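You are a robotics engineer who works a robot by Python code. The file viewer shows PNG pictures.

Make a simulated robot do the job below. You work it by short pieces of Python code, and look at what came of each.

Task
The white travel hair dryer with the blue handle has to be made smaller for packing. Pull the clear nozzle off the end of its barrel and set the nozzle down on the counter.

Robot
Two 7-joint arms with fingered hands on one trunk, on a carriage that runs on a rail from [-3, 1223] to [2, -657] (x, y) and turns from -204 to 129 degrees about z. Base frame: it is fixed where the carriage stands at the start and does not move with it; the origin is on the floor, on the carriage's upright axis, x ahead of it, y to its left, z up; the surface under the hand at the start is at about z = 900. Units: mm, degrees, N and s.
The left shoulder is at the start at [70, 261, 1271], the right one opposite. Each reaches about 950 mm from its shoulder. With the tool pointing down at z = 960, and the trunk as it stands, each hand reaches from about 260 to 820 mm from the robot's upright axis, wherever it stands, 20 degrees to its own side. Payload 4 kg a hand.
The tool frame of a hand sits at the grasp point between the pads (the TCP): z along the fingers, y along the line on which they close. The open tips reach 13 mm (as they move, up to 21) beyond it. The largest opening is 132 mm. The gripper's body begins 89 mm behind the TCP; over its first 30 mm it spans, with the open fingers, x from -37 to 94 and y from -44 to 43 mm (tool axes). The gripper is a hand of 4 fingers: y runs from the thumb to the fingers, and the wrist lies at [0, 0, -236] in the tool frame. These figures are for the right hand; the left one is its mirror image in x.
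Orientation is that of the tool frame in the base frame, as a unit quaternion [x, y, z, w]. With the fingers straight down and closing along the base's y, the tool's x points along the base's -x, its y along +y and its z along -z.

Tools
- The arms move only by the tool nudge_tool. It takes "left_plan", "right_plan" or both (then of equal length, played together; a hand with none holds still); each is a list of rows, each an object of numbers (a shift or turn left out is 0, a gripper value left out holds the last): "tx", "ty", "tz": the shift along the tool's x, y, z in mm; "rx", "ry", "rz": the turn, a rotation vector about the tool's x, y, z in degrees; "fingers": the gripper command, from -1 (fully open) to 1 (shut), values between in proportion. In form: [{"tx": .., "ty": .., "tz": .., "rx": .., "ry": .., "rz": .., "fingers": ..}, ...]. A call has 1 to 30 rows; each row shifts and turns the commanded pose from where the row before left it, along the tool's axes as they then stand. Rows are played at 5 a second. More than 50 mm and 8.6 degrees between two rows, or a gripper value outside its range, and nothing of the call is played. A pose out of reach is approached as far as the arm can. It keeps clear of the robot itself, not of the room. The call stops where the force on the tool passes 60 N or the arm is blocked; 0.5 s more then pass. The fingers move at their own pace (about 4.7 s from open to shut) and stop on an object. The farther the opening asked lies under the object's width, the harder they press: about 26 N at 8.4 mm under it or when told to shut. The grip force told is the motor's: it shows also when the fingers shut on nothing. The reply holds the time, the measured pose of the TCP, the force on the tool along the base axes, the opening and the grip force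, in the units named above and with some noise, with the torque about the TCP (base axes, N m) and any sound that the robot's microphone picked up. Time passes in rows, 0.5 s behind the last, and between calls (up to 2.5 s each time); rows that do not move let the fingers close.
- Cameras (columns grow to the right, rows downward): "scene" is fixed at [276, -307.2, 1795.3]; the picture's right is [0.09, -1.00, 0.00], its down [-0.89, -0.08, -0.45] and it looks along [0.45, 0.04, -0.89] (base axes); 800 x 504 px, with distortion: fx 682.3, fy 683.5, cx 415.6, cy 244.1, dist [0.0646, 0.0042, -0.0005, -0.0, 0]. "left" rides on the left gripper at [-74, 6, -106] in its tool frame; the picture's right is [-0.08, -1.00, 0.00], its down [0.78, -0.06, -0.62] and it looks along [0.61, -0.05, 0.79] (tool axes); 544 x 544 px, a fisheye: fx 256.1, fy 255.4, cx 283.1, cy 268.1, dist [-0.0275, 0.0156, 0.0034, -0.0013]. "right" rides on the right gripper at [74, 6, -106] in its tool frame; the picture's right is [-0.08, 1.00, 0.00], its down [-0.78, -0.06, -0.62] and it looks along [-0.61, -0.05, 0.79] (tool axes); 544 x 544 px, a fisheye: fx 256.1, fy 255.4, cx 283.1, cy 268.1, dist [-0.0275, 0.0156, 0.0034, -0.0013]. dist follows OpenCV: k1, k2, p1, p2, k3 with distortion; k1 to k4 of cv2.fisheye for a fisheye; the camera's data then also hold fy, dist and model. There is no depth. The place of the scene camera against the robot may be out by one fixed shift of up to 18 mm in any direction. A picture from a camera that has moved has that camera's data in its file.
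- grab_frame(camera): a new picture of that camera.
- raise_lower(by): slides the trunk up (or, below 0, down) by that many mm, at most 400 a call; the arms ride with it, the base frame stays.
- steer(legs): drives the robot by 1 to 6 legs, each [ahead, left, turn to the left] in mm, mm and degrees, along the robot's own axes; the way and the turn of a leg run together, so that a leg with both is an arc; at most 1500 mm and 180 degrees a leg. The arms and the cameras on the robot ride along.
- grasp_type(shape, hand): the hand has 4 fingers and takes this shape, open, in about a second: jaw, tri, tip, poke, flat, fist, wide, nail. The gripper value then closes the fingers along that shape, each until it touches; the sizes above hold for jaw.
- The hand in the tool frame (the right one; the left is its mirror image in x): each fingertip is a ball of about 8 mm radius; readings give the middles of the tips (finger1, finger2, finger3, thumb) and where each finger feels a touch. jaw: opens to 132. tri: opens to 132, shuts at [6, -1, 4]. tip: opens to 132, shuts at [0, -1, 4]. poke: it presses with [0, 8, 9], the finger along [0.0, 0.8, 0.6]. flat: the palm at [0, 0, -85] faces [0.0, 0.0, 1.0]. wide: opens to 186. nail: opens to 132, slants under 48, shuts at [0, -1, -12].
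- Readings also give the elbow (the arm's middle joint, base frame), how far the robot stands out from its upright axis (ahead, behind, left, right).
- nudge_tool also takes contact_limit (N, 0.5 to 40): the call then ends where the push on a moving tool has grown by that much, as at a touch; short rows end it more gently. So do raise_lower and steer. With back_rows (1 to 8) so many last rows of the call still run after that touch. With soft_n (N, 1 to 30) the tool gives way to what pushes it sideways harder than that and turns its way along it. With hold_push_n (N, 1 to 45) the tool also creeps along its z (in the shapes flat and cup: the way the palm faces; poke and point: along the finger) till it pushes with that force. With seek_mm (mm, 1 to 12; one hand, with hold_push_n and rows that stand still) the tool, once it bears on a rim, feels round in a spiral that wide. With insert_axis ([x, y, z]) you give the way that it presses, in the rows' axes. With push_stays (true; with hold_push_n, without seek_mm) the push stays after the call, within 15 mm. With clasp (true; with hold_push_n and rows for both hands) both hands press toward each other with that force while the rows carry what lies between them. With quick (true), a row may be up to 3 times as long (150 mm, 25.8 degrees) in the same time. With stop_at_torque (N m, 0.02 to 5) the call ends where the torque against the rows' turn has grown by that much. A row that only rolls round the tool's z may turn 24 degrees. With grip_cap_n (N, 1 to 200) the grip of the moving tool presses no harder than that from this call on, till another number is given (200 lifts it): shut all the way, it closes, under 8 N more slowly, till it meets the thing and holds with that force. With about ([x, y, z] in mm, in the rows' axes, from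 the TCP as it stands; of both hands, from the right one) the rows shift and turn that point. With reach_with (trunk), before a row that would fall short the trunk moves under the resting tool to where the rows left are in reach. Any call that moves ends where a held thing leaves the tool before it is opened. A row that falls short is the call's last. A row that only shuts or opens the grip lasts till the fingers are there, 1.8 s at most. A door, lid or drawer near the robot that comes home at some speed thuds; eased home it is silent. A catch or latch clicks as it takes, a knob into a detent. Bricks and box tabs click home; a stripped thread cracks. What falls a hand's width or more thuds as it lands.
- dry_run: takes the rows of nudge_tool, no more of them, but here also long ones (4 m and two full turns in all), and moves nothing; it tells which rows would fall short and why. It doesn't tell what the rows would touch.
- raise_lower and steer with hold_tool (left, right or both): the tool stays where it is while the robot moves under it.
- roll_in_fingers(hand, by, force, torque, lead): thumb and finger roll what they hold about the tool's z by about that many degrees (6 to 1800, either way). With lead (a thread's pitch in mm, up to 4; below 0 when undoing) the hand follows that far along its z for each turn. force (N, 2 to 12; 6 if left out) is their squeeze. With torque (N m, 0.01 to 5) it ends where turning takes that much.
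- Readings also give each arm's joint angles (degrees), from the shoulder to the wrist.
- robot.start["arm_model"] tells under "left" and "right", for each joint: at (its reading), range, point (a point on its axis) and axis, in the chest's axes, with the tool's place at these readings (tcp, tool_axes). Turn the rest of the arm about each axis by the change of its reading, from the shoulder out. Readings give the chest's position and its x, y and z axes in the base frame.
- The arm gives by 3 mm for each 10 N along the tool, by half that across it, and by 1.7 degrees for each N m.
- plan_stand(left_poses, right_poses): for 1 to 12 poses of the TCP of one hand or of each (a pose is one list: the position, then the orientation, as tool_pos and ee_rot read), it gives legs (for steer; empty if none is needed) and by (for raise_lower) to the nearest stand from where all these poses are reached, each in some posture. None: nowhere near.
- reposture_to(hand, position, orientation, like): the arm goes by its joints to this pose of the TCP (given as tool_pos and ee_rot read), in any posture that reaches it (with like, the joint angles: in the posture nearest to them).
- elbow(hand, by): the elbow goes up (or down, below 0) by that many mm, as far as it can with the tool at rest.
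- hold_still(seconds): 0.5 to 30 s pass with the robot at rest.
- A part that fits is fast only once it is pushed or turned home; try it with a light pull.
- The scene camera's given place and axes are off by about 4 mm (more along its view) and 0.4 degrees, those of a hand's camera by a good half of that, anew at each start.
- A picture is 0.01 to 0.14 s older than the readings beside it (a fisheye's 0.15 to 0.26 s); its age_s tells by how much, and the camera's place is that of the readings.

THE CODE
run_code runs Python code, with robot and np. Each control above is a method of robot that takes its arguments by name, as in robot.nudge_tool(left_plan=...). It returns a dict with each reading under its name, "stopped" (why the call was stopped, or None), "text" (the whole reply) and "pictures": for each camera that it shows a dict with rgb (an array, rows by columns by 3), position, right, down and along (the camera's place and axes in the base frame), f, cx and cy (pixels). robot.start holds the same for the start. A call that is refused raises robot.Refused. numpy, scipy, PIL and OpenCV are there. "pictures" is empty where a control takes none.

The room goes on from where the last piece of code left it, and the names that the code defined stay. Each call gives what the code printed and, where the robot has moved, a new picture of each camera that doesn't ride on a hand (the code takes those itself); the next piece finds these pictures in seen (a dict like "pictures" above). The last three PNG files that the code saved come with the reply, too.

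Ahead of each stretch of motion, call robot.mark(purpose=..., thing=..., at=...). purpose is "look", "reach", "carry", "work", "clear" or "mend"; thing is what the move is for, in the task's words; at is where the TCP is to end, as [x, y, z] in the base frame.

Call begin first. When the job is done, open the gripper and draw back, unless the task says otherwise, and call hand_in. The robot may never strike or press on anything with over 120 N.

Request:
begin()

```text
The code runs in /workdir/runs/start0.
t: 0.0
left_tool_pos: [332.3, 38.8, 1152.3]
left_ee_rot: [0.0, 1.0, 0.0, 0.001]
left_contact_force: [0.4, 0.3, -0.3]
left_wrist_torque: [-0.03, -0.01, -0.02]
left_gripper_width: 131.6
left_grasp_force: 0.1
left_shape: jaw
left_fingertips: [[-22.9, 74.8, 5.2], [0.1, 74.1, 6.1], [23.6, 74.4, 5.4], [0.4, -76.3, 4.2]]
left_joint angles: [90.2, 16.2, -70.0, 117.6, -80.2, 107.6, 12.9]
left_elbow: [435.9, 336.0, 1280.8]
right_tool_pos: [511.5, -434.9, 1249.6]
right_ee_rot: [0.001, 1.0, 0.0, 0.0]
right_contact_force: [1.0, 0.0, -0.1]
right_wrist_torque: [-0.01, 0.0, -0.01]
right_gripper_width: 132.0
right_grasp_force: 0.0
right_shape: jaw
right_fingertips: [[23.7, 74.3, 5.4], [0.4, 74.3, 4.9], [-23.3, 74.0, 4.7], [-0.2, -74.8, 3.5]]
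right_joint angles: [110.4, 63.6, -83.8, 84.3, -82.8, 115.2, 112.8]
right_elbow: [249.9, -580.2, 1342.1]
trunk travel left (down, up): [-749.0, 191.0]
robot x, y, heading: [-2.5, 3.1, 0.2]
stands out: [589.0, 219.0, 1434.0, 867.0]
chest position: [-0.0, -0.7, 1271.6]
chest axes: [[1.0, 0.0, 0.0], [0.0, 1.0, 0.0], [0.0, 0.0, 1.0]]
at 0 s; pictures: scene
```

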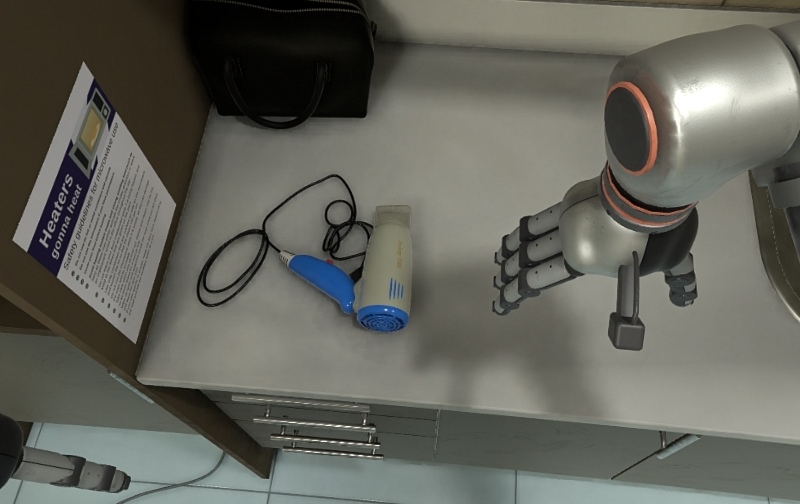

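```python
from PIL import Image
import cv2
print(robot.start.keys())
print(robot.start['arm_model'])
P={}
for c in ['scene','left','right']:
    r=robot.grab_frame(camera=c)
    p=r['pictures'][c]
    P[c]=p
    print(c,{k:v for k,v in p.items() if k!='rgb'})
Image.fromarray(P['scene']['rgb'][150:360,250:470]).resize((1100,1050),Image.LANCZOS).save('s.png')
Image.fromarray(P['left']['rgb']).resize((1088,1088),Image.LANCZOS).save('l.png')
Image.fromarray(P['right']['rgb']).resize((1088,1088),Image.LANCZOS).save('r.png')
```

```text
dict_keys(['stopped', 'text', 't', 'left_tool_pos', 'left_ee_rot', 'left_contact_force', 'left_wrist_torque', 'left_gripper_width', 'left_grasp_force', 'left_shape', 'left_fingertips', 'left_joint angles', 'left_elbow', 'right_tool_pos', 'right_ee_rot', 'right_contact_force', 'right_wrist_torque', 'right_gripper_width', 'right_grasp_force', 'right_shape', 'right_fingertips', 'right_joint angles', 'right_elbow', 'trunk travel left (down, up)', 'robot x, y, heading', 'stands out', 'chest position', 'chest axes', 'pictures', 'arm_model'])
{'left': {'at': [90.2, 16.24, -70.02, 117.6, -80.21, 107.6, 12.95], 'range': [[-66.0, 170.0], [-23.0, 147.0], [-147.0, 147.0], [2.0, 144.0], [-164.0, 164.0], [-115.0, 115.0], [-172.0, 172.0]], 'point': [[70.0, 187.9, 0.0], [70.0, 261.0, 0.0], [177.3, 292.3, 0.4], [435.9, 336.9, 12.0], [443.9, 233.4, 49.0], [332.9, 39.1, 116.9], [332.9, 39.1, 61.9]], 'axis': [[0.0, -1.0, 0.0], [-0.0035, 0.0, 1.0], [-0.9601, -0.2797, -0.0034], [0.0989, -0.328, -0.9395], [0.213, 0.9292, -0.302], [0.9747, -0.2235, -0.0003], [0.0003, -0.0004, 1.0]], 'slides': [False, False, False, False, False, False, False], 'tcp': [332.8, 39.2, -119.5], 'tool_axes': [[-1.0, -0.0006, 0.0003], [-0.0006, 1.0, 0.0004], [-0.0003, 0.0004, -1.0]]}, 'right':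 {'at': [110.42, 63.61, -83.79, 84.34, -82.79, 115.16, 112.82], 'range': [[-66.0, 170.0], [-23.0, 147.0], [-147.0, 147.0], [2.0, 144.0], [-164.0, 164.0], [-115.0, 115.0], [-172.0, 172.0]], 'point': [[70.0, -188.0, 0.0], [70.0, -261.1, 0.0], [116.6, -361.2, 17.3], [250.2, -581.0, 70.7], [348.9, -573.1, 119.2], [511.1, -434.5, 214.7], [511.1, -434.5, 159.7]], 'axis': [[0.0, -1.0, 0.0], [0.3488, 0.0, -0.9372], [0.4165, -0.8958, 0.155], [-0.4376, -0.0481, 0.8979], [0.8341, 0.3513, 0.4253], [-0.3881, 0.9216, 0.0], [0.0002, 0.0, -1.0]], 'slides': [False, False, False, False, False, False, False], 'tcp': [511.2, -434.5, -21.6], 'tool_axes': [[-1.0, -0.0003, -0.0002], [-0.0003, 1.0, 0.0], [0.0002, 0.0, -1.0]]}}
scene {'position': array([ 276. , -307.2, 1795.3]), 'right': array([ 0.0914, -0.9958,  0.    ]), 'down': array([-0.8885, -0.0815, -0.4515]), 'along': array([ 0.4496,  0.0413, -0.8923]), 'f': 682.3, 'cx': 415.6, 'cy': 244.1, 'fy': 683.5, 'dist': array([ 0.0646,  0.0042, -0.0005, -0.    ,  0.    ]), 'model': 'radial', 'age_s': 0.097}
left {'position': array([ 405.7,   45.5, 1256.7]), 'right': array([ 0.0781, -0.997 , -0.0013]), 'down': array([-0.7858, -0.0624,  0.6153]), 'along': array([-0.6136, -0.0471, -0.7883]), 'f': 256.1, 'cx': 283.1, 'cy': 268.1, 'fy': 255.4, 'dist': array([-0.0275,  0.0156,  0.0034, -0.0013]), 'model': 'fisheye', 'age_s': 0.171}
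right {'position': array([ 437.5, -429.4, 1355.6]), 'right': array([7.69e-02, 9.97e-01, 5.00e-04]), 'down': array([ 0.784 , -0.0608,  0.6178]), 'along': array([ 0.616 , -0.0471, -0.7863]), 'f': 256.1, 'cx': 283.1, 'cy': 268.1, 'fy': 255.4, 'dist': array([-0.0275,  0.0156,  0.0034, -0.0013]), 'model': 'fisheye', 'age_s': 0.206}
at 0 s; pictures: s.png, l.png, r.png
```

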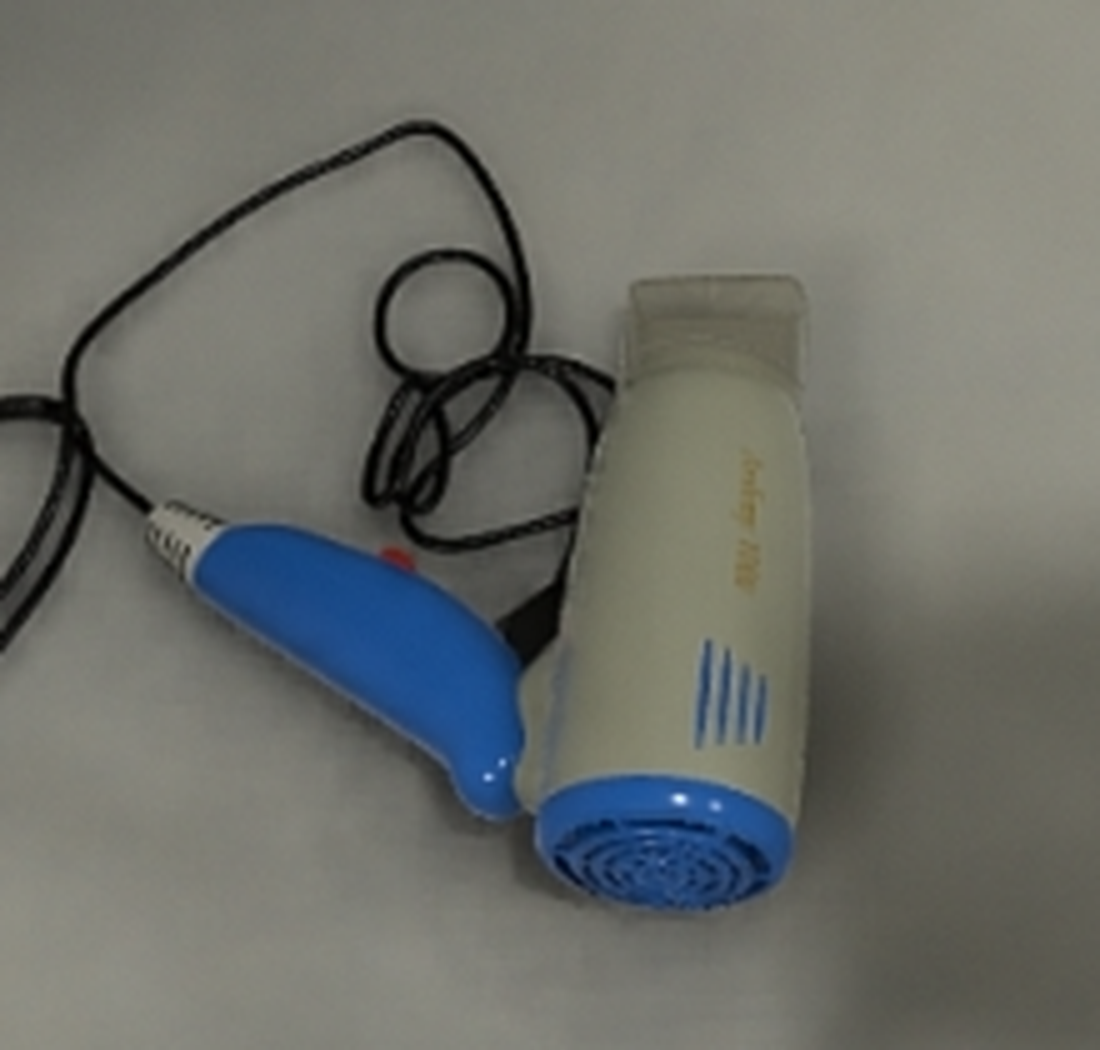

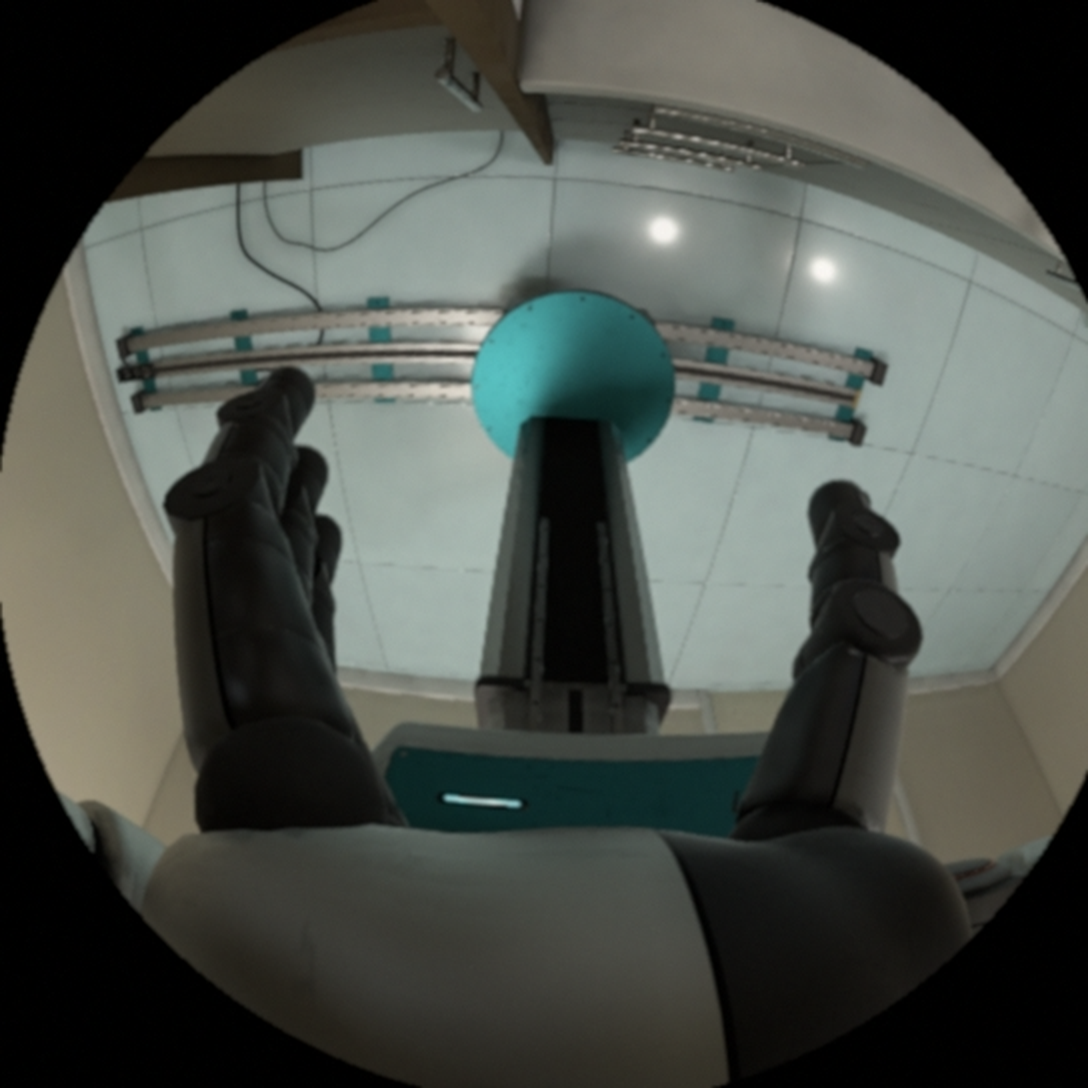

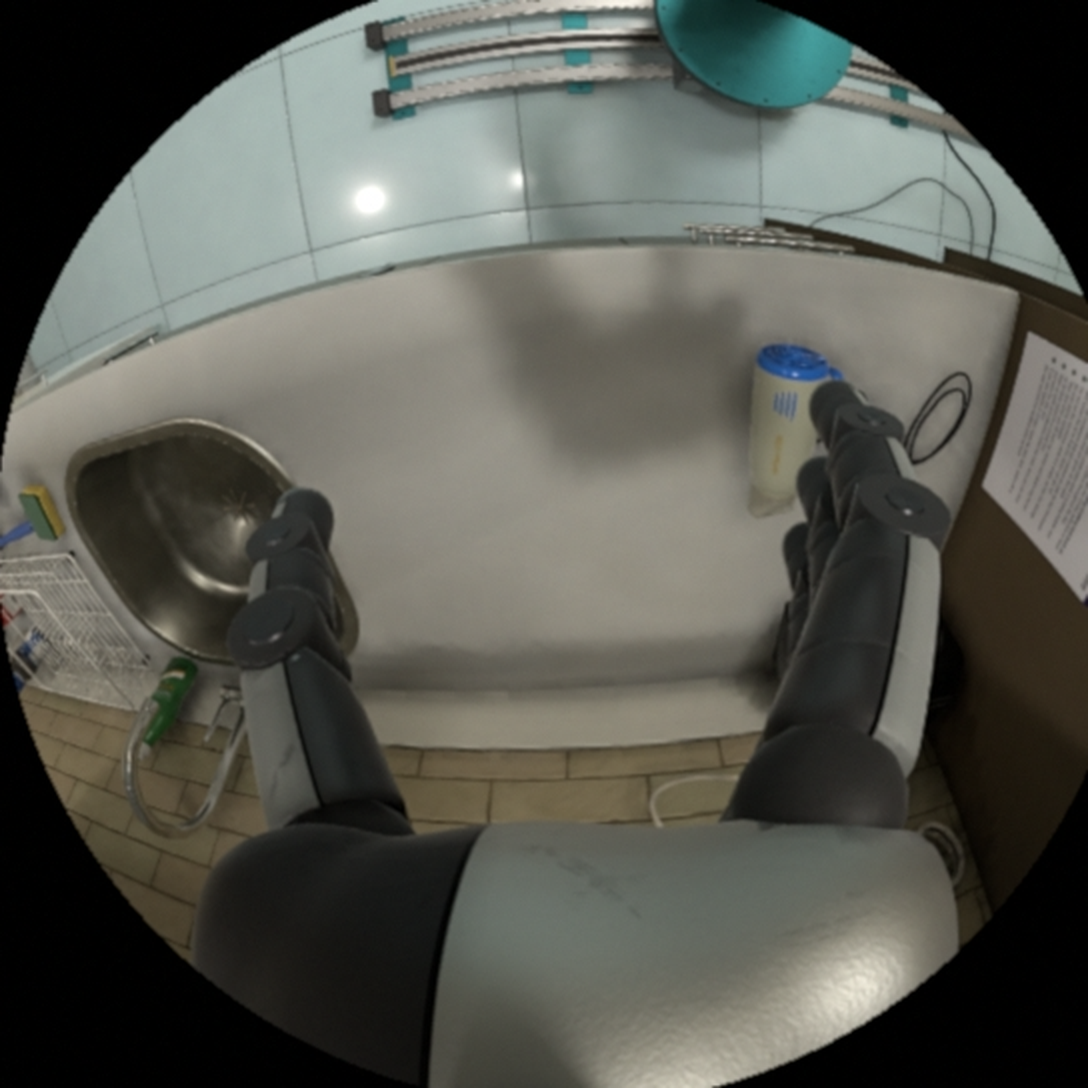

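```python
from scipy.spatial.transform import Rotation as Rot
def Kof(p): return np.array([[p['f'],0,p['cx']],[0,p['fy'],p['cy']],[0,0,1.]])
def Rof(p): return np.array([p['right'],p['down'],p['along']]).T
def ray(p,u,v):
    pt=np.array([[[u,v]]],float)
    if p['model']=='fisheye': n=cv2.fisheye.undistortPoints(pt,Kof(p),np.array(p['dist'],float))[0,0]
    else: n=cv2.undistortPoints(pt,Kof(p),np.array(p['dist'],float))[0,0]
    d=Rof(p)@np.array([n[0],n[1],1]); return np.array(p['position']),d/np.linalg.norm(d)
def onz(p,u,v,z):
    o,d=ray(p,u,v); return o+d*(z-o[2])/d[2]
def proj(p,X):
    X=np.atleast_2d(np.array(X,float)); c=(X-p['position'])@np.linalg.inv(Rof(p)).T
    if p['model']=='fisheye':
        r=np.hypot(c[:,0],c[:,1]); th=np.arctan2(r,c[:,2]); k=p['dist']
        td=th*(1+k[0]*th**2+k[1]*th**4+k[2]*th**6+k[3]*th**8)
        return np.c_[p['f']*td*c[:,0]/r+p['cx'],p['fy']*td*c[:,1]/r+p['cy']]
    return cv2.projectPoints(c,np.zeros(3),np.zeros(3),Kof(p),np.array(p['dist'],float))[0][:,0]
def tri(obs):
    A=np.zeros((3,3));b=np.zeros(3);rs=[]
    for p,u,v in obs:
        o,d=ray(p,u,v);M=np.eye(3)-np.outer(d,d);A+=M;b+=M@o;rs.append((o,M))
    X=np.linalg.solve(A,b); return X.round(1),[round(float(np.linalg.norm(M@(X-o))),1) for o,M in rs]
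def avg(c,n=8):
    ps=[robot.grab_frame(camera=c)['pictures'][c] for i in range(n)]
    p=dict(ps[-1]); p['rgb']=np.mean([q['rgb'] for q in ps],0).astype(np.uint8)
    for k in ['position','right','down','along']: p[k]=np.mean([q[k] for q in ps],0)
    return p
from PIL import ImageDraw
def crop(p,x0,y0,x1,y1,s,name,pts=None,gain=1.3,grid=10):
    a=np.clip(p['rgb'][y0:y1,x0:x1].astype(float)*gain,0,255).astype(np.uint8)
    im=Image.fromarray(a).resize(((x1-x0)*s,(y1-y0)*s),Image.BICUBIC); d=ImageDraw.Draw(im)
    for x in range((x0//grid+1)*grid,x1,grid):
        X=(x-x0+.5)*s; d.line([X,0,X,8],fill='yellow'); d.text((X-8,10),str(x),fill='yellow')
    for y in range((y0//grid+1)*grid,y1,grid):
        Y=(y-y0+.5)*s; d.line([0,Y,8,Y],fill='yellow'); d.text((10,Y-5),str(y),fill='yellow')
    if pts is not None:
        for u,v in proj(p,pts):
            X=(u-x0+.5)*s;Y=(v-y0+.5)*s; d.ellipse([X-1.5,Y-1.5,X+1.5,Y+1.5],fill='red')
    im.save(name)
S0=avg('scene');R0=avg('right')
crop(S0,330,190,440,345,8,'s.png')
crop(R0,355,160,445,275,10,'r.png')
for uv in [(140,380),(440,405),(790,440),(213,108),(380,42),(620,56),(218,115),(366,117),(285,128)]:
    print(uv,onz(S0,*uv,900).round())
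```

```text
(140, 380) [494.  78. 900.]
(440, 405) [ 495. -319.  900.]
(790, 440) [ 495. -760.  900.]
(213, 108) [943.  84. 900.]
(380, 42) [1108. -169.  900.]
(620, 56) [1112. -577.  900.]
(218, 115) [930.  73. 900.]
(366, 117) [ 949. -165.  900.]
(285, 128) [915. -39. 900.]
at 0 s; pictures: s.png, r.png
```

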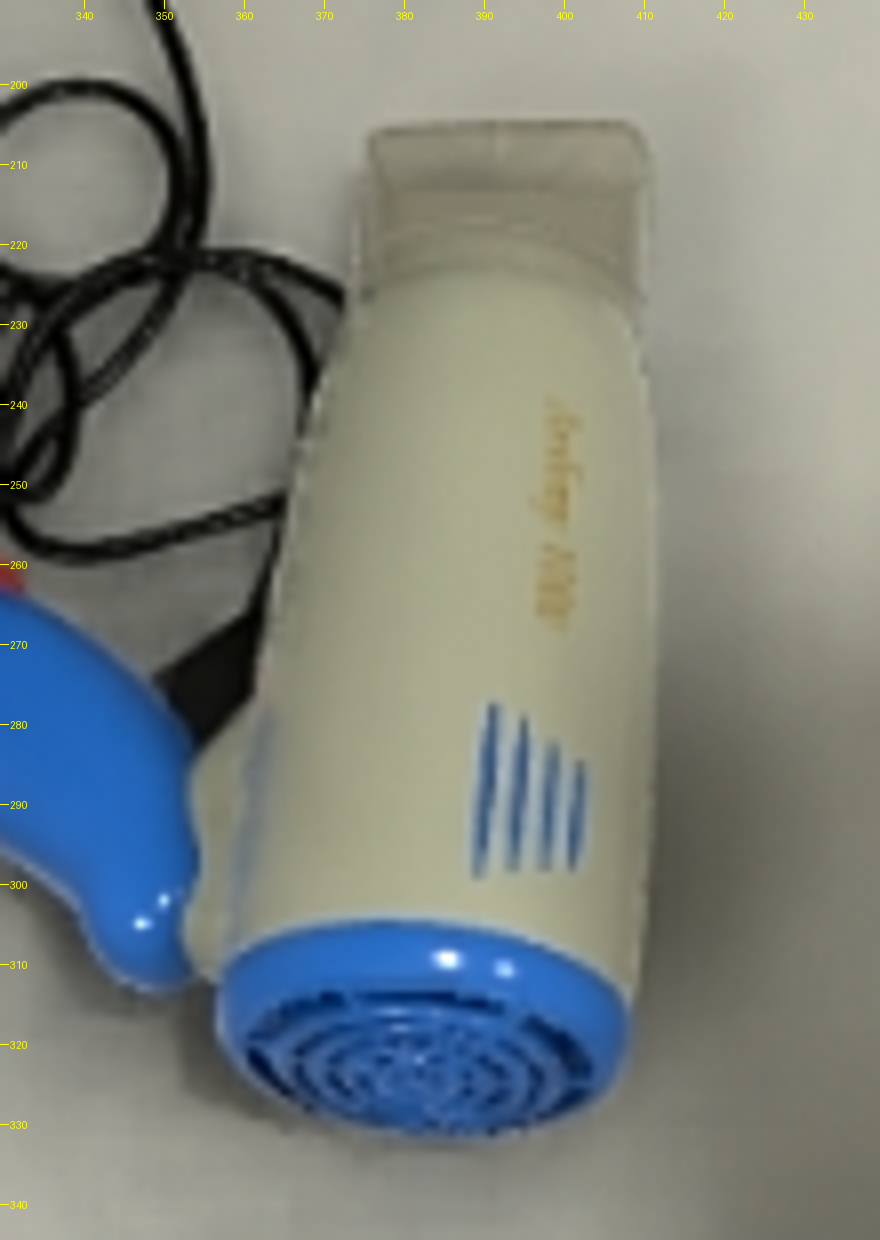

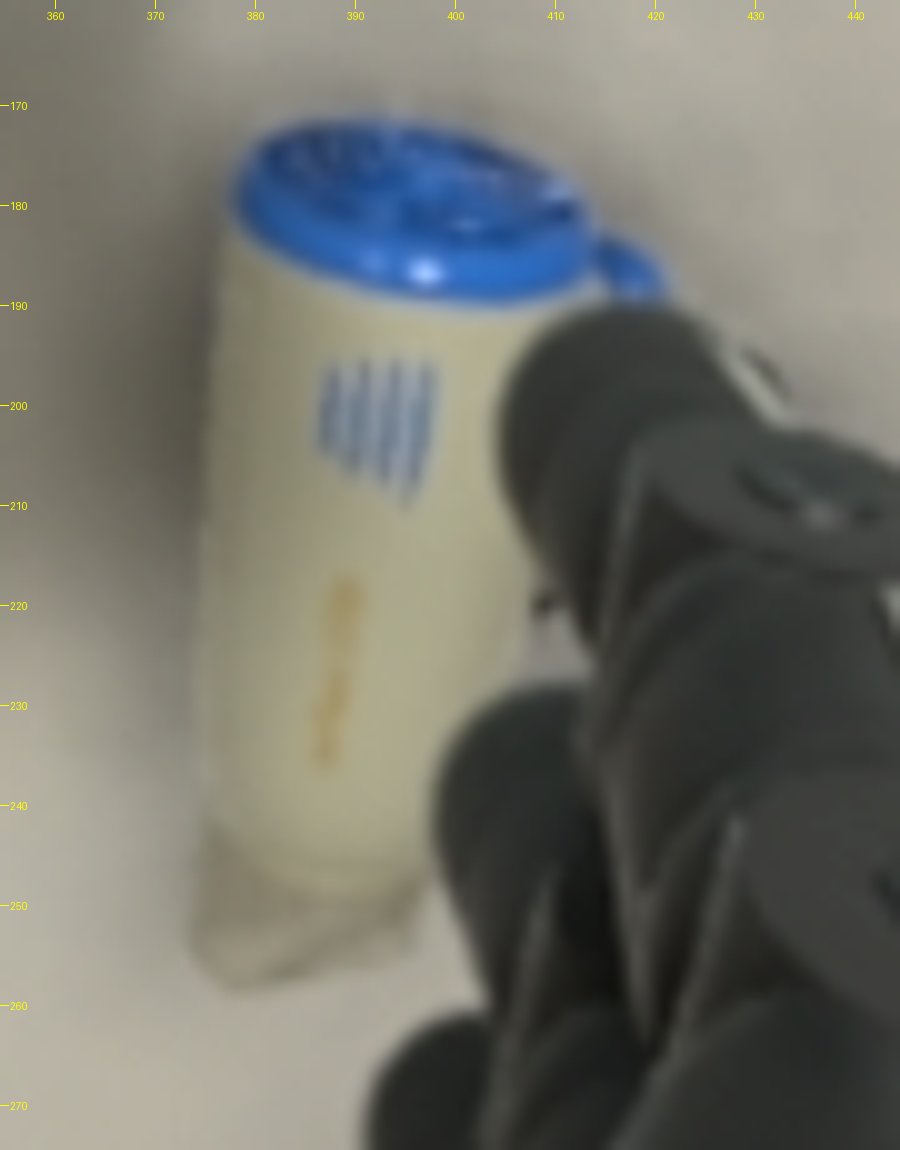

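```python
F={'stripe1 front':((391,277.3),(395.4,210)),'stripe1 rear':((389.2,299),(397.6,196)),'stripe4 front':((402.2,284.6),(386.8,205)),
'text front':((399.5,239.5),(387,236.5)),'text rear':((398.5,268),(389,217)),'cap c':((382.2,323.5),(395.5,177)),
'noz R':((408.5,205),(377.5,258.5)),'noz L':((376.5,206),(396,254.5)),'counter corner':((137,378),(510,146)),'cord loop':((205,306),(481,186.5))}
for k,(a,b) in F.items(): print(k,tri([(S0,*a),(R0,*b)]))
st=robot.start
def Tof(r,h): return np.array(r[h+'_tool_pos'],float),Rot.from_quat(r[h+'_ee_rot']).as_matrix()
pts=[]
for h in ['left','right']:
    p,R=Tof(st,h); pts+= [p+R@np.array(t) for t in st[h+'_fingertips']]
pts.append(R0['position'])
print(proj(S0,pts))
crop(S0,470,190,720,370,5,'s.png',pts,grid=20)
crop(S0,0,410,160,504,6,'s2.png',pts,grid=20)
Image.fromarray(np.clip(S0['rgb']*1.6,0,255).astype(np.uint8)).resize((1600,1008),Image.BICUBIC).save('s3.png')
```

```text
stripe1 front (array([ 637.8, -239.7,  958.5]), [6.6, 6.6])
stripe1 rear (array([ 605.8, -241.6,  964.3]), [5.1, 5.1])
stripe4 front (array([ 631.1, -255.4,  952. ]), [6.9, 6.9])
text front (array([ 703.3, -243.1,  944. ]), [6.2, 6.2])
text rear (array([ 656.4, -247.4,  950.3]), [6.4, 6.4])
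cap c (array([ 582.1, -234.3,  931.8]), [6.2, 6.2])
noz R (array([ 772.4, -248.2,  923.1]), [6.0, 6.0])
noz L (array([ 768.7, -201.2,  917.9]), [6.5, 6.5])
counter corner (array([487.7,  77.2, 908.3]), [6.4, 6.4])
cord loop (array([600.6,  19.9, 893.4]), [5.3, 5.3])
[[-44.58744587 454.32675122]
 [-54.4770384  481.94671566]
 [-67.47931314 511.01688672]
 [116.78902413 494.58516472]
 [500.35812328 319.99993567]
 [501.39597649 294.61795746]
 [502.73075373 269.8605624 ]
 [677.35905479 308.86514478]
 [619.46406929 341.31130005]]
at 0 s; pictures: s.png, s2.png, s3.png
```

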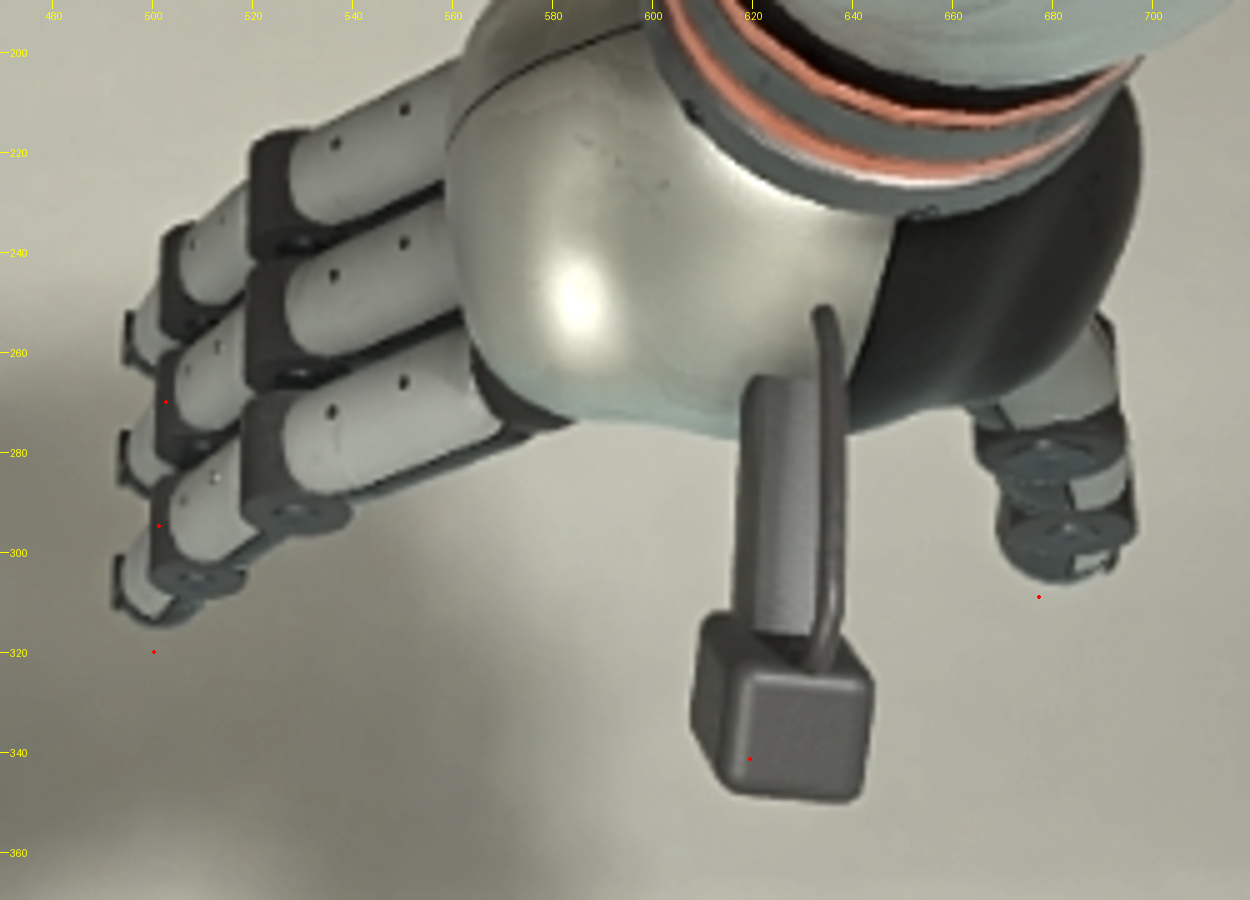

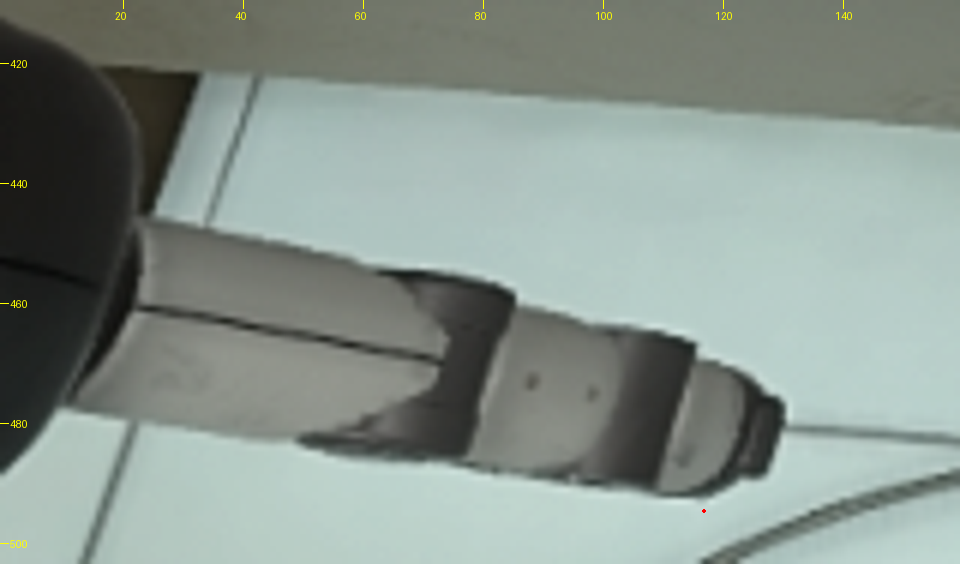

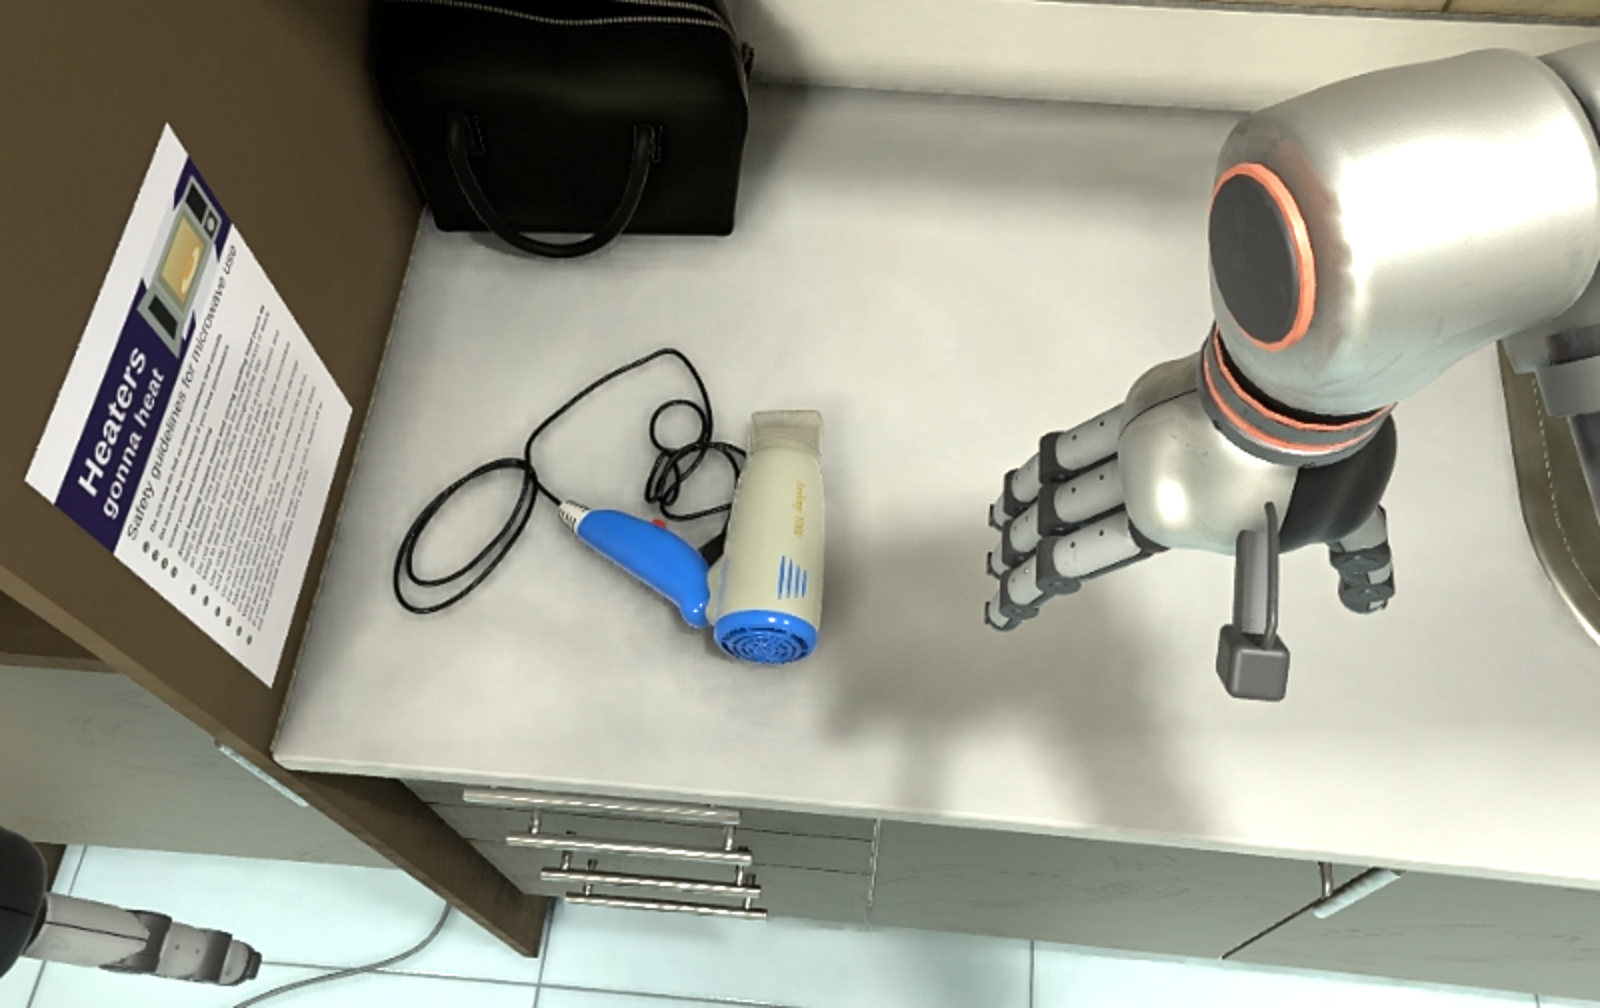

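```python
from scipy.optimize import least_squares
L0=avg('left')
known=[(pts[3],(119,482)),(pts[4],(502,305.5)),(pts[7],(680,295))]
def shifted(p,s):
    q=dict(p); q['position']=np.array(p['position'])+s; return q
def res(s):
    q=shifted(S0,s); r=[]
    for X,uv in known: r+=list((proj(q,X)[0]-uv)/1.5)
    for k,(a,b) in F.items():
        o1,d1=ray(q,*a);o2,d2=ray(R0,*b);n=np.cross(d1,d2);n/=np.linalg.norm(n); r.append((o1-o2)@n/4)
    return np.r_[r,s/12]
sh=least_squares(res,np.zeros(3)).x; print(sh,res(sh).round(1))
S0c=shifted(S0,sh)
for k,(a,b) in F.items(): print(k,tri([(S0c,*a),(R0,*b)]))
print('panel foot',tri([(S0c,268,477),(L0,275,82)]),onz(S0c,268,477,0),onz(L0,275,82,0))
print('corner',tri([(S0c,137,378),(L0,261,43),(R0,510,146)]))
o,d=ray(S0c,0,284);print('panel edge',o+d*(80-o[1])/d[1])
for uv in [(75,450),(95,470),(490,460),(330,400)]:
    o,d=ray(R0,*uv);print(uv,d.round(2),(o+d*(1130-o[0])/d[0]).round())
for n,uv,z in [('rearL',(356.5,316),933),('rearR',(408.5,318),933),('midL',(361.5,272),930),('midR',(411.5,274),930),('frontL',(373.5,229),925),('frontR',(409.5,231),925),('tipL',(375.5,208),922),('tipR',(410.5,208),922),('lug front',(361,277),932),('crook',(353,282),932),('handle',(340,269),930),('switch',(329,261),928),('handle end',(291,260),920)]:
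    print(n,onz(S0c,*uv,z).round(1))
```

```text
[-10.3420668    0.85021439  -6.37572295] [-0.3 -0.6  0.4  0.4 -0.  -0.1  0.3 -0.4  0.4  0.2  0.2  0.1  0.2  0.3
  0.3 -0.3 -0.9  0.1 -0.5]
stripe1 front (array([ 631.7, -239.7,  957.5]), [0.6, 0.6])
stripe1 rear (array([ 600.7, -241. ,  961.1]), [0.9, 0.9])
stripe4 front (array([ 625.4, -255.2,  950.1]), [0.9, 0.9])
text front (array([ 694.1, -244.5,  948. ]), [0.3, 0.3])
text rear (array([ 649.4, -247.8,  950.7]), [0.4, 0.4])
cap c (array([ 578.1, -232.7,  925.2]), [0.3, 0.3])
noz R (array([ 759.5, -250.5,  931.5]), [0.3, 0.3])
noz L (array([ 757.7, -203.5,  923.8]), [0.7, 0.7])
counter corner (array([482.6,  79.2, 903.7]), [0.6, 0.6])
cord loop (array([595.3,  20.6, 890.4]), [0.6, 0.6])
panel foot (array([496.8,  93.3, -51.8]), [1.7, 1.7]) [488.66515085  82.49590998   0.        ] [494.72536446  90.93199821   0.        ]
corner (array([483.8,  79.7, 903.5]), [0.4, 2.2, 1.7])
panel edge [ 477.10923679   80.         1225.18909618]
(75, 450) [ 0.69 -0.72 -0.  ] [ 1130. -1151.  1352.]
(95, 470) [ 0.75 -0.66  0.03] [ 1130. -1042.  1388.]
(490, 460) [0.8  0.6  0.03] [1130.   85. 1380.]
(330, 400) [ 0.93  0.1  -0.36] [1130. -351. 1083.]
rearL [ 582.9 -198.1  933. ]
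rearR [ 586.4 -267.4  933. ]
midL [ 648.7 -196.1  930. ]
midR [ 652.  -265.2  930. ]
frontL [ 719.6 -204.   925. ]
frontR [ 721.1 -255.7  925. ]
tipL [ 755.9 -202.4  922. ]
tipR [ 760.6 -253.4  922. ]
lug front [ 640.2 -196.6  932. ]
crook [ 631.8 -186.7  932. ]
handle [ 650.5 -165.9  930. ]
switch [ 662.1 -148.6  928. ]
handle end [662.5 -93.8 920. ]
at 0 s; pictures: none, as the robot has not moved
```

```python
AM=robot.start['arm_model']
def fk(h,q):
    m=AM[h];R=np.eye(3);t=np.zeros(3);ps=[]
    for i in range(7):
        p=np.array(m['point'][i]);a=np.array(m['axis'][i]);a=a/np.linalg.norm(a)
        ps.append(R@p+t)
        Ri=Rot.from_rotvec(a*np.radians(q[i]-m['at'][i])).as_matrix()
        t=R@(p-Ri@p)+t;R=R@Ri
    return R@np.array(m['tcp'])+t,R@np.array(m['tool_axes']).T,np.array(ps)
def Rz(a):return Rot.from_euler('z',a,degrees=True).as_matrix()
def Ry(a):return Rot.from_euler('y',a,degrees=True).as_matrix()
def Rx(a):return Rot.from_euler('x',a,degrees=True).as_matrix()
def ik(h,p,R,stand,q0):
    c=np.array([0,stand[0],stand[2]]);B=Rz(stand[1]);pl=B.T@(p-c);Rl=B.T@R
    rg=np.array(AM[h]['range'])
    def f(q):
        a,b,_=fk(h,q);return np.r_[a-pl,Rot.from_matrix(b.T@Rl).as_rotvec()*300,(q-q0)*0.05]
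    s=least_squares(f,np.clip(q0,rg[:,0]+1,rg[:,1]-1),bounds=(rg[:,0],rg[:,1]))
    ps=fk(h,s.x)[2]@B.T+c
    return s.x.round(),round(float(np.linalg.norm(s.fun[:6])),1),ps[3].round(),ps[5].round()
D=np.diag([-1.,1,-1])
RL=Ry(-25)@Rz(180)@D; RR=Rz(180)@D
print(RL.round(2))
for stand in [(-230,25,1271),(-280,25,1271),(-260,22,1271)]:
    print(stand)
    for p in [(625,-231,1010),(662,-231,930)]: print(' L',ik('left',np.array(p),RL,stand,np.array([90,0,-70,60,-80,80,120.])))
    for p in [(742,-229,1020),(742,-229,928),(790,-229,928),(740,-350,925)]: print(' R',ik('right',np.array(p),RR,stand,np.array([90,40,-70,60,-80,80,-70.])))
print(robot.plan_stand(left_poses=[[662,-231,930]+list(Rot.from_matrix(RL).as_quat())],right_poses=[[742,-229,928]+list(Rot.from_matrix(RR).as_quat()),[795,-229,928]+list(Rot.from_matrix(RR).as_quat())]))
```

```text
[[ 0.91 -0.    0.42]
 [-0.   -1.    0.  ]
 [ 0.42 -0.   -0.91]]
(-230, 25, 1271)
 L (array([  88.,  -21.,  -93.,   52., -109.,   71.,  142.]), 0.0, array([ 327.,   33., 1260.]), array([ 525., -231., 1224.]))
 L (array([  73.,  -23.,  -80.,   42., -129.,   69.,  132.]), 12.6, array([ 315.,   13., 1178.]), array([ 551., -220., 1144.]))
 R (array([ 86.,  39., -85.,  61., -94.,  91., -43.]), 0.0, array([ 543., -495., 1253.]), array([ 742., -229., 1256.]))
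 R (array([ 79.,  37., -86.,  58., -96.,  82., -44.]), 0.0, array([ 539., -488., 1211.]), array([ 742., -229., 1164.]))
 R (array([ 79.,  31., -86.,  41., -95.,  82., -55.]), 0.0, array([ 543., -446., 1212.]), array([ 790., -229., 1164.]))
 R (array([ 76.,  53., -85.,  68., -95.,  81., -50.]), 0.0, array([ 512., -586., 1215.]), array([ 740., -350., 1161.]))
(-280, 25, 1271)
 L (array([  88.,  -13.,  -92.,   59., -110.,   71.,  141.]), 0.0, array([ 324.,   32., 1258.]), array([ 525., -231., 1224.]))
 L (array([  80.,  -19.,  -95.,   42., -111.,   63.,  132.]), 0.0, array([ 322.,  -11., 1211.]), array([ 562., -231., 1144.]))
 R (array([ 87.,  31., -86.,  55., -94.,  91., -42.]), 0.0, array([ 547., -498., 1255.]), array([ 742., -229., 1256.]))
 R (array([ 79.,  30., -87.,  52., -96.,  83., -43.]), 0.0, array([ 543., -491., 1210.]), array([ 742., -229., 1164.]))
 R (array([ 80.,  23., -86.,  32., -95.,  82., -55.]), 0.1, array([ 540., -443., 1211.]), array([ 790., -229., 1164.]))
 R (array([ 77.,  47., -86.,  65., -96.,  82., -47.]), 0.0, array([ 526., -599., 1212.]), array([ 740., -350., 1161.]))
(-260, 22, 1271)
 L (array([  88.,  -12.,  -92.,   61., -111.,   73.,  144.]), 0.0, array([ 339.,   43., 1259.]), array([ 525., -231., 1224.]))
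 L (array([  81.,  -18.,  -95.,   44., -112.,   64.,  136.]), 0.0, array([ 336.,    4., 1212.]), array([ 562., -231., 1144.]))
 R (array([ 87.,  29., -86.,  53., -94.,  91., -44.]), 0.0, array([ 536., -489., 1255.]), array([ 742., -229., 1256.]))
 R (array([ 80.,  27., -87.,  50., -96.,  83., -46.]), 0.0, array([ 532., -482., 1210.]), array([ 742., -229., 1164.]))
 R (array([ 80.,  19., -86.,  29., -95.,  82., -58.]), 0.1, array([ 529., -429., 1212.]), array([ 790., -229., 1164.]))
 R (array([ 78.,  44., -86.,  62., -96.,  82., -49.]), 0.0, array([ 514., -588., 1211.]), array([ 740., -350., 1161.]))
{'stopped': None, 'text': 'legs: [[0.4, -150.9, 0.0], [0.0, 0.0, 15.0]]\nby: -100.0', 'legs': [[0.4, -150.9, 0.0], [0.0, 0.0, 15.0]], 'by': -100.0, 'pictures': {}}
at 0 s; pictures: scene
```

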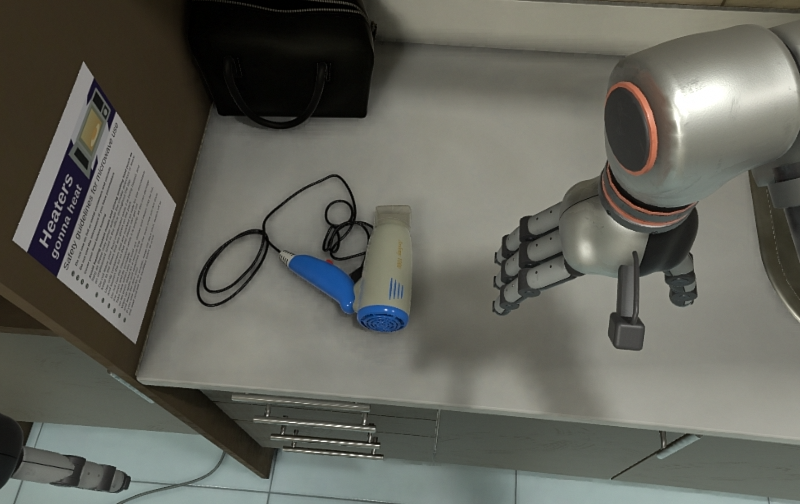

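```python
robot.mark(purpose="reach",thing="hair dryer",at=[644,-470,1250])
v=Rz(24).T@np.array([0.7,-280,0])
r=robot.steer(legs=[[0,0,24],[float(v[0]),float(v[1]),0]])
print(r['text'])
R1=avg('right');S1=shifted(avg('scene'),sh)
Image.fromarray(R1['rgb']).resize((1088,1088),Image.LANCZOS).save('r.png')
print(proj(R1,[[578,-232,925],[760,-228,925]]))
```

```text
t: 3.3
left_tool_pos: [288.2, -103.9, 1151.0]
left_ee_rot: [-0.208, 0.978, 0.0, 0.0]
left_contact_force: [0.3, 0.8, -0.9]
left_wrist_torque: [0.01, 0.04, -0.01]
left_gripper_width: 131.6
left_grasp_force: 0.0
left_shape: jaw
left_fingertips: [[-22.9, 74.8, 5.2], [0.1, 74.1, 6.1], [23.6, 74.4, 5.4], [0.4, -76.3, 4.2]]
left_joint angles: [90.2, 16.3, -70.0, 117.6, -80.2, 107.6, 12.9]
left_elbow: [260.4, 209.3, 1286.3]
right_tool_pos: [644.1, -464.6, 1249.5]
right_ee_rot: [-0.209, 0.978, 0.0, 0.0]
right_contact_force: [-0.3, 1.2, -0.5]
right_wrist_torque: [-0.01, 0.0, 0.02]
right_gripper_width: 132.0
right_grasp_force: 0.1
right_shape: jaw
right_fingertips: [[23.7, 74.3, 5.4], [0.4, 74.3, 4.9], [-23.3, 74.0, 4.7], [-0.2, -74.8, 3.5]]
right_joint angles: [110.4, 63.6, -83.8, 84.3, -82.8, 115.2, 112.8]
right_elbow: [465.3, -706.7, 1341.4]
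trunk travel left (down, up): [-749.0, 191.0]
robot x, y, heading: [-0.0, -282.2, 24.3]
stands out: [806.0, 350.0, 1614.0, 646.0]
chest position: [-0.3, -275.9, 1271.0]
chest axes: [[0.913, 0.408, -0.0005], [-0.408, 0.913, -0.0021], [-0.0004, 0.0021, 1.0]]
[[415.5552806  162.46708733]
 [373.08080757 239.87654796]]
at 3 s; pictures: scene, r.png
```

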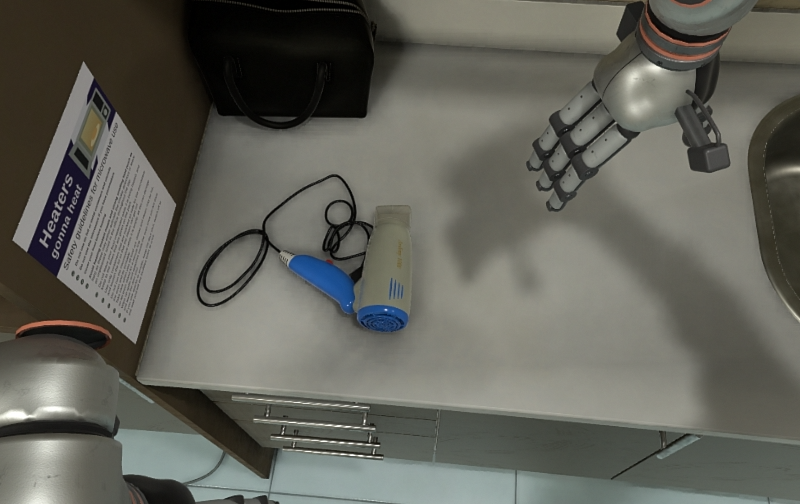

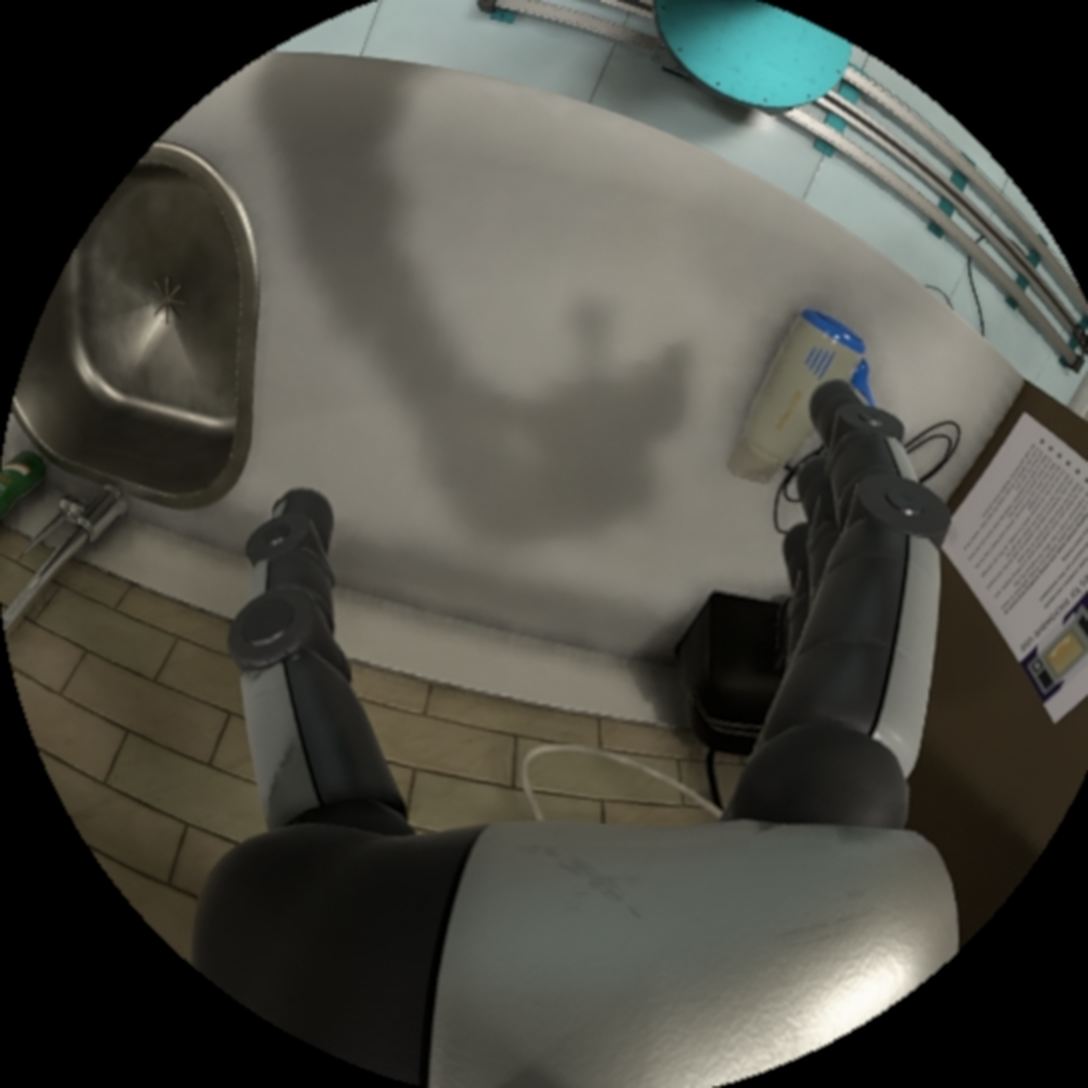

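```python
from scipy.spatial.transform import Slerp
last=r
def rows_between(poses,fing=None):
    out=[]
    for i in range(1,len(poses)):
        (p0,Ra),(p1,Rb)=poses[i-1],poses[i]
        t=Ra.T@(p1-p0);w=np.degrees(Rot.from_matrix(Ra.T@Rb).as_rotvec())
        d=dict(tx=t[0],ty=t[1],tz=t[2],rx=w[0],ry=w[1],rz=w[2]);d={k:float(v) for k,v in d.items()}
        if fing is not None:d['fingers']=float(fing)
        out.append(d)
    return out
def prof(n,ease=True):
    w=np.ones(n)
    if ease and n>=5: w[0]=w[-1]=.4;w[1]=w[-2]=.8
    return np.r_[0,np.cumsum(w)/w.sum()]
def line(A,B,n,ease=True):
    s=prof(n,ease);sl=Slerp([0,1],Rot.from_matrix([A[1],B[1]]))
    return [(A[0]+(np.array(B[0])-A[0])*u,sl(min(u,1)).as_matrix()) for u in s]
RL=Ry(-28)@Rz(180)@D
gL=np.array([663,-230.5,926.]);gR=np.array([743,-228.5,928.])
preL=gL-100*RL[:,2];preR=gR+[0,0,85]
lp=rows_between(line(Tof(last,'left'),(preL,RL),22),-0.38)
rp=rows_between(line(Tof(last,'right'),(preR,RR),22),-0.15)
print(max(np.linalg.norm([x['rx'],x['ry'],x['rz']]) for x in lp+rp))
print(robot.dry_run(left_plan=lp+[{'tz':100},{'tz':0}],right_plan=rp+[{'tz':85},{'tx':45}])['text'])
crop(R1,350,145,450,255,10,'r.png',[[631.7,-239.7,957.5],[600.7,-241,961.1],[694.1,-244.5,948],[649.4,-247.8,950.7],[759.5,-250.5,931.5],[757.7,-203.5,923.8]])
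```

```text
7.681864295163304
every row is in reach
left fingertips at the last pose, as now bent (base frame): [[646.0, -306.0, 911.0], [666.0, -306.0, 922.0], [687.0, -306.0, 933.0], [666.0, -156.0, 923.0]]
right fingertips at the last pose, as now bent (base frame): [[812.0, -304.0, 923.0], [789.0, -304.0, 923.0], [766.0, -304.0, 923.0], [789.0, -155.0, 924.0]]
at 3 s; pictures: scene, r.png
```

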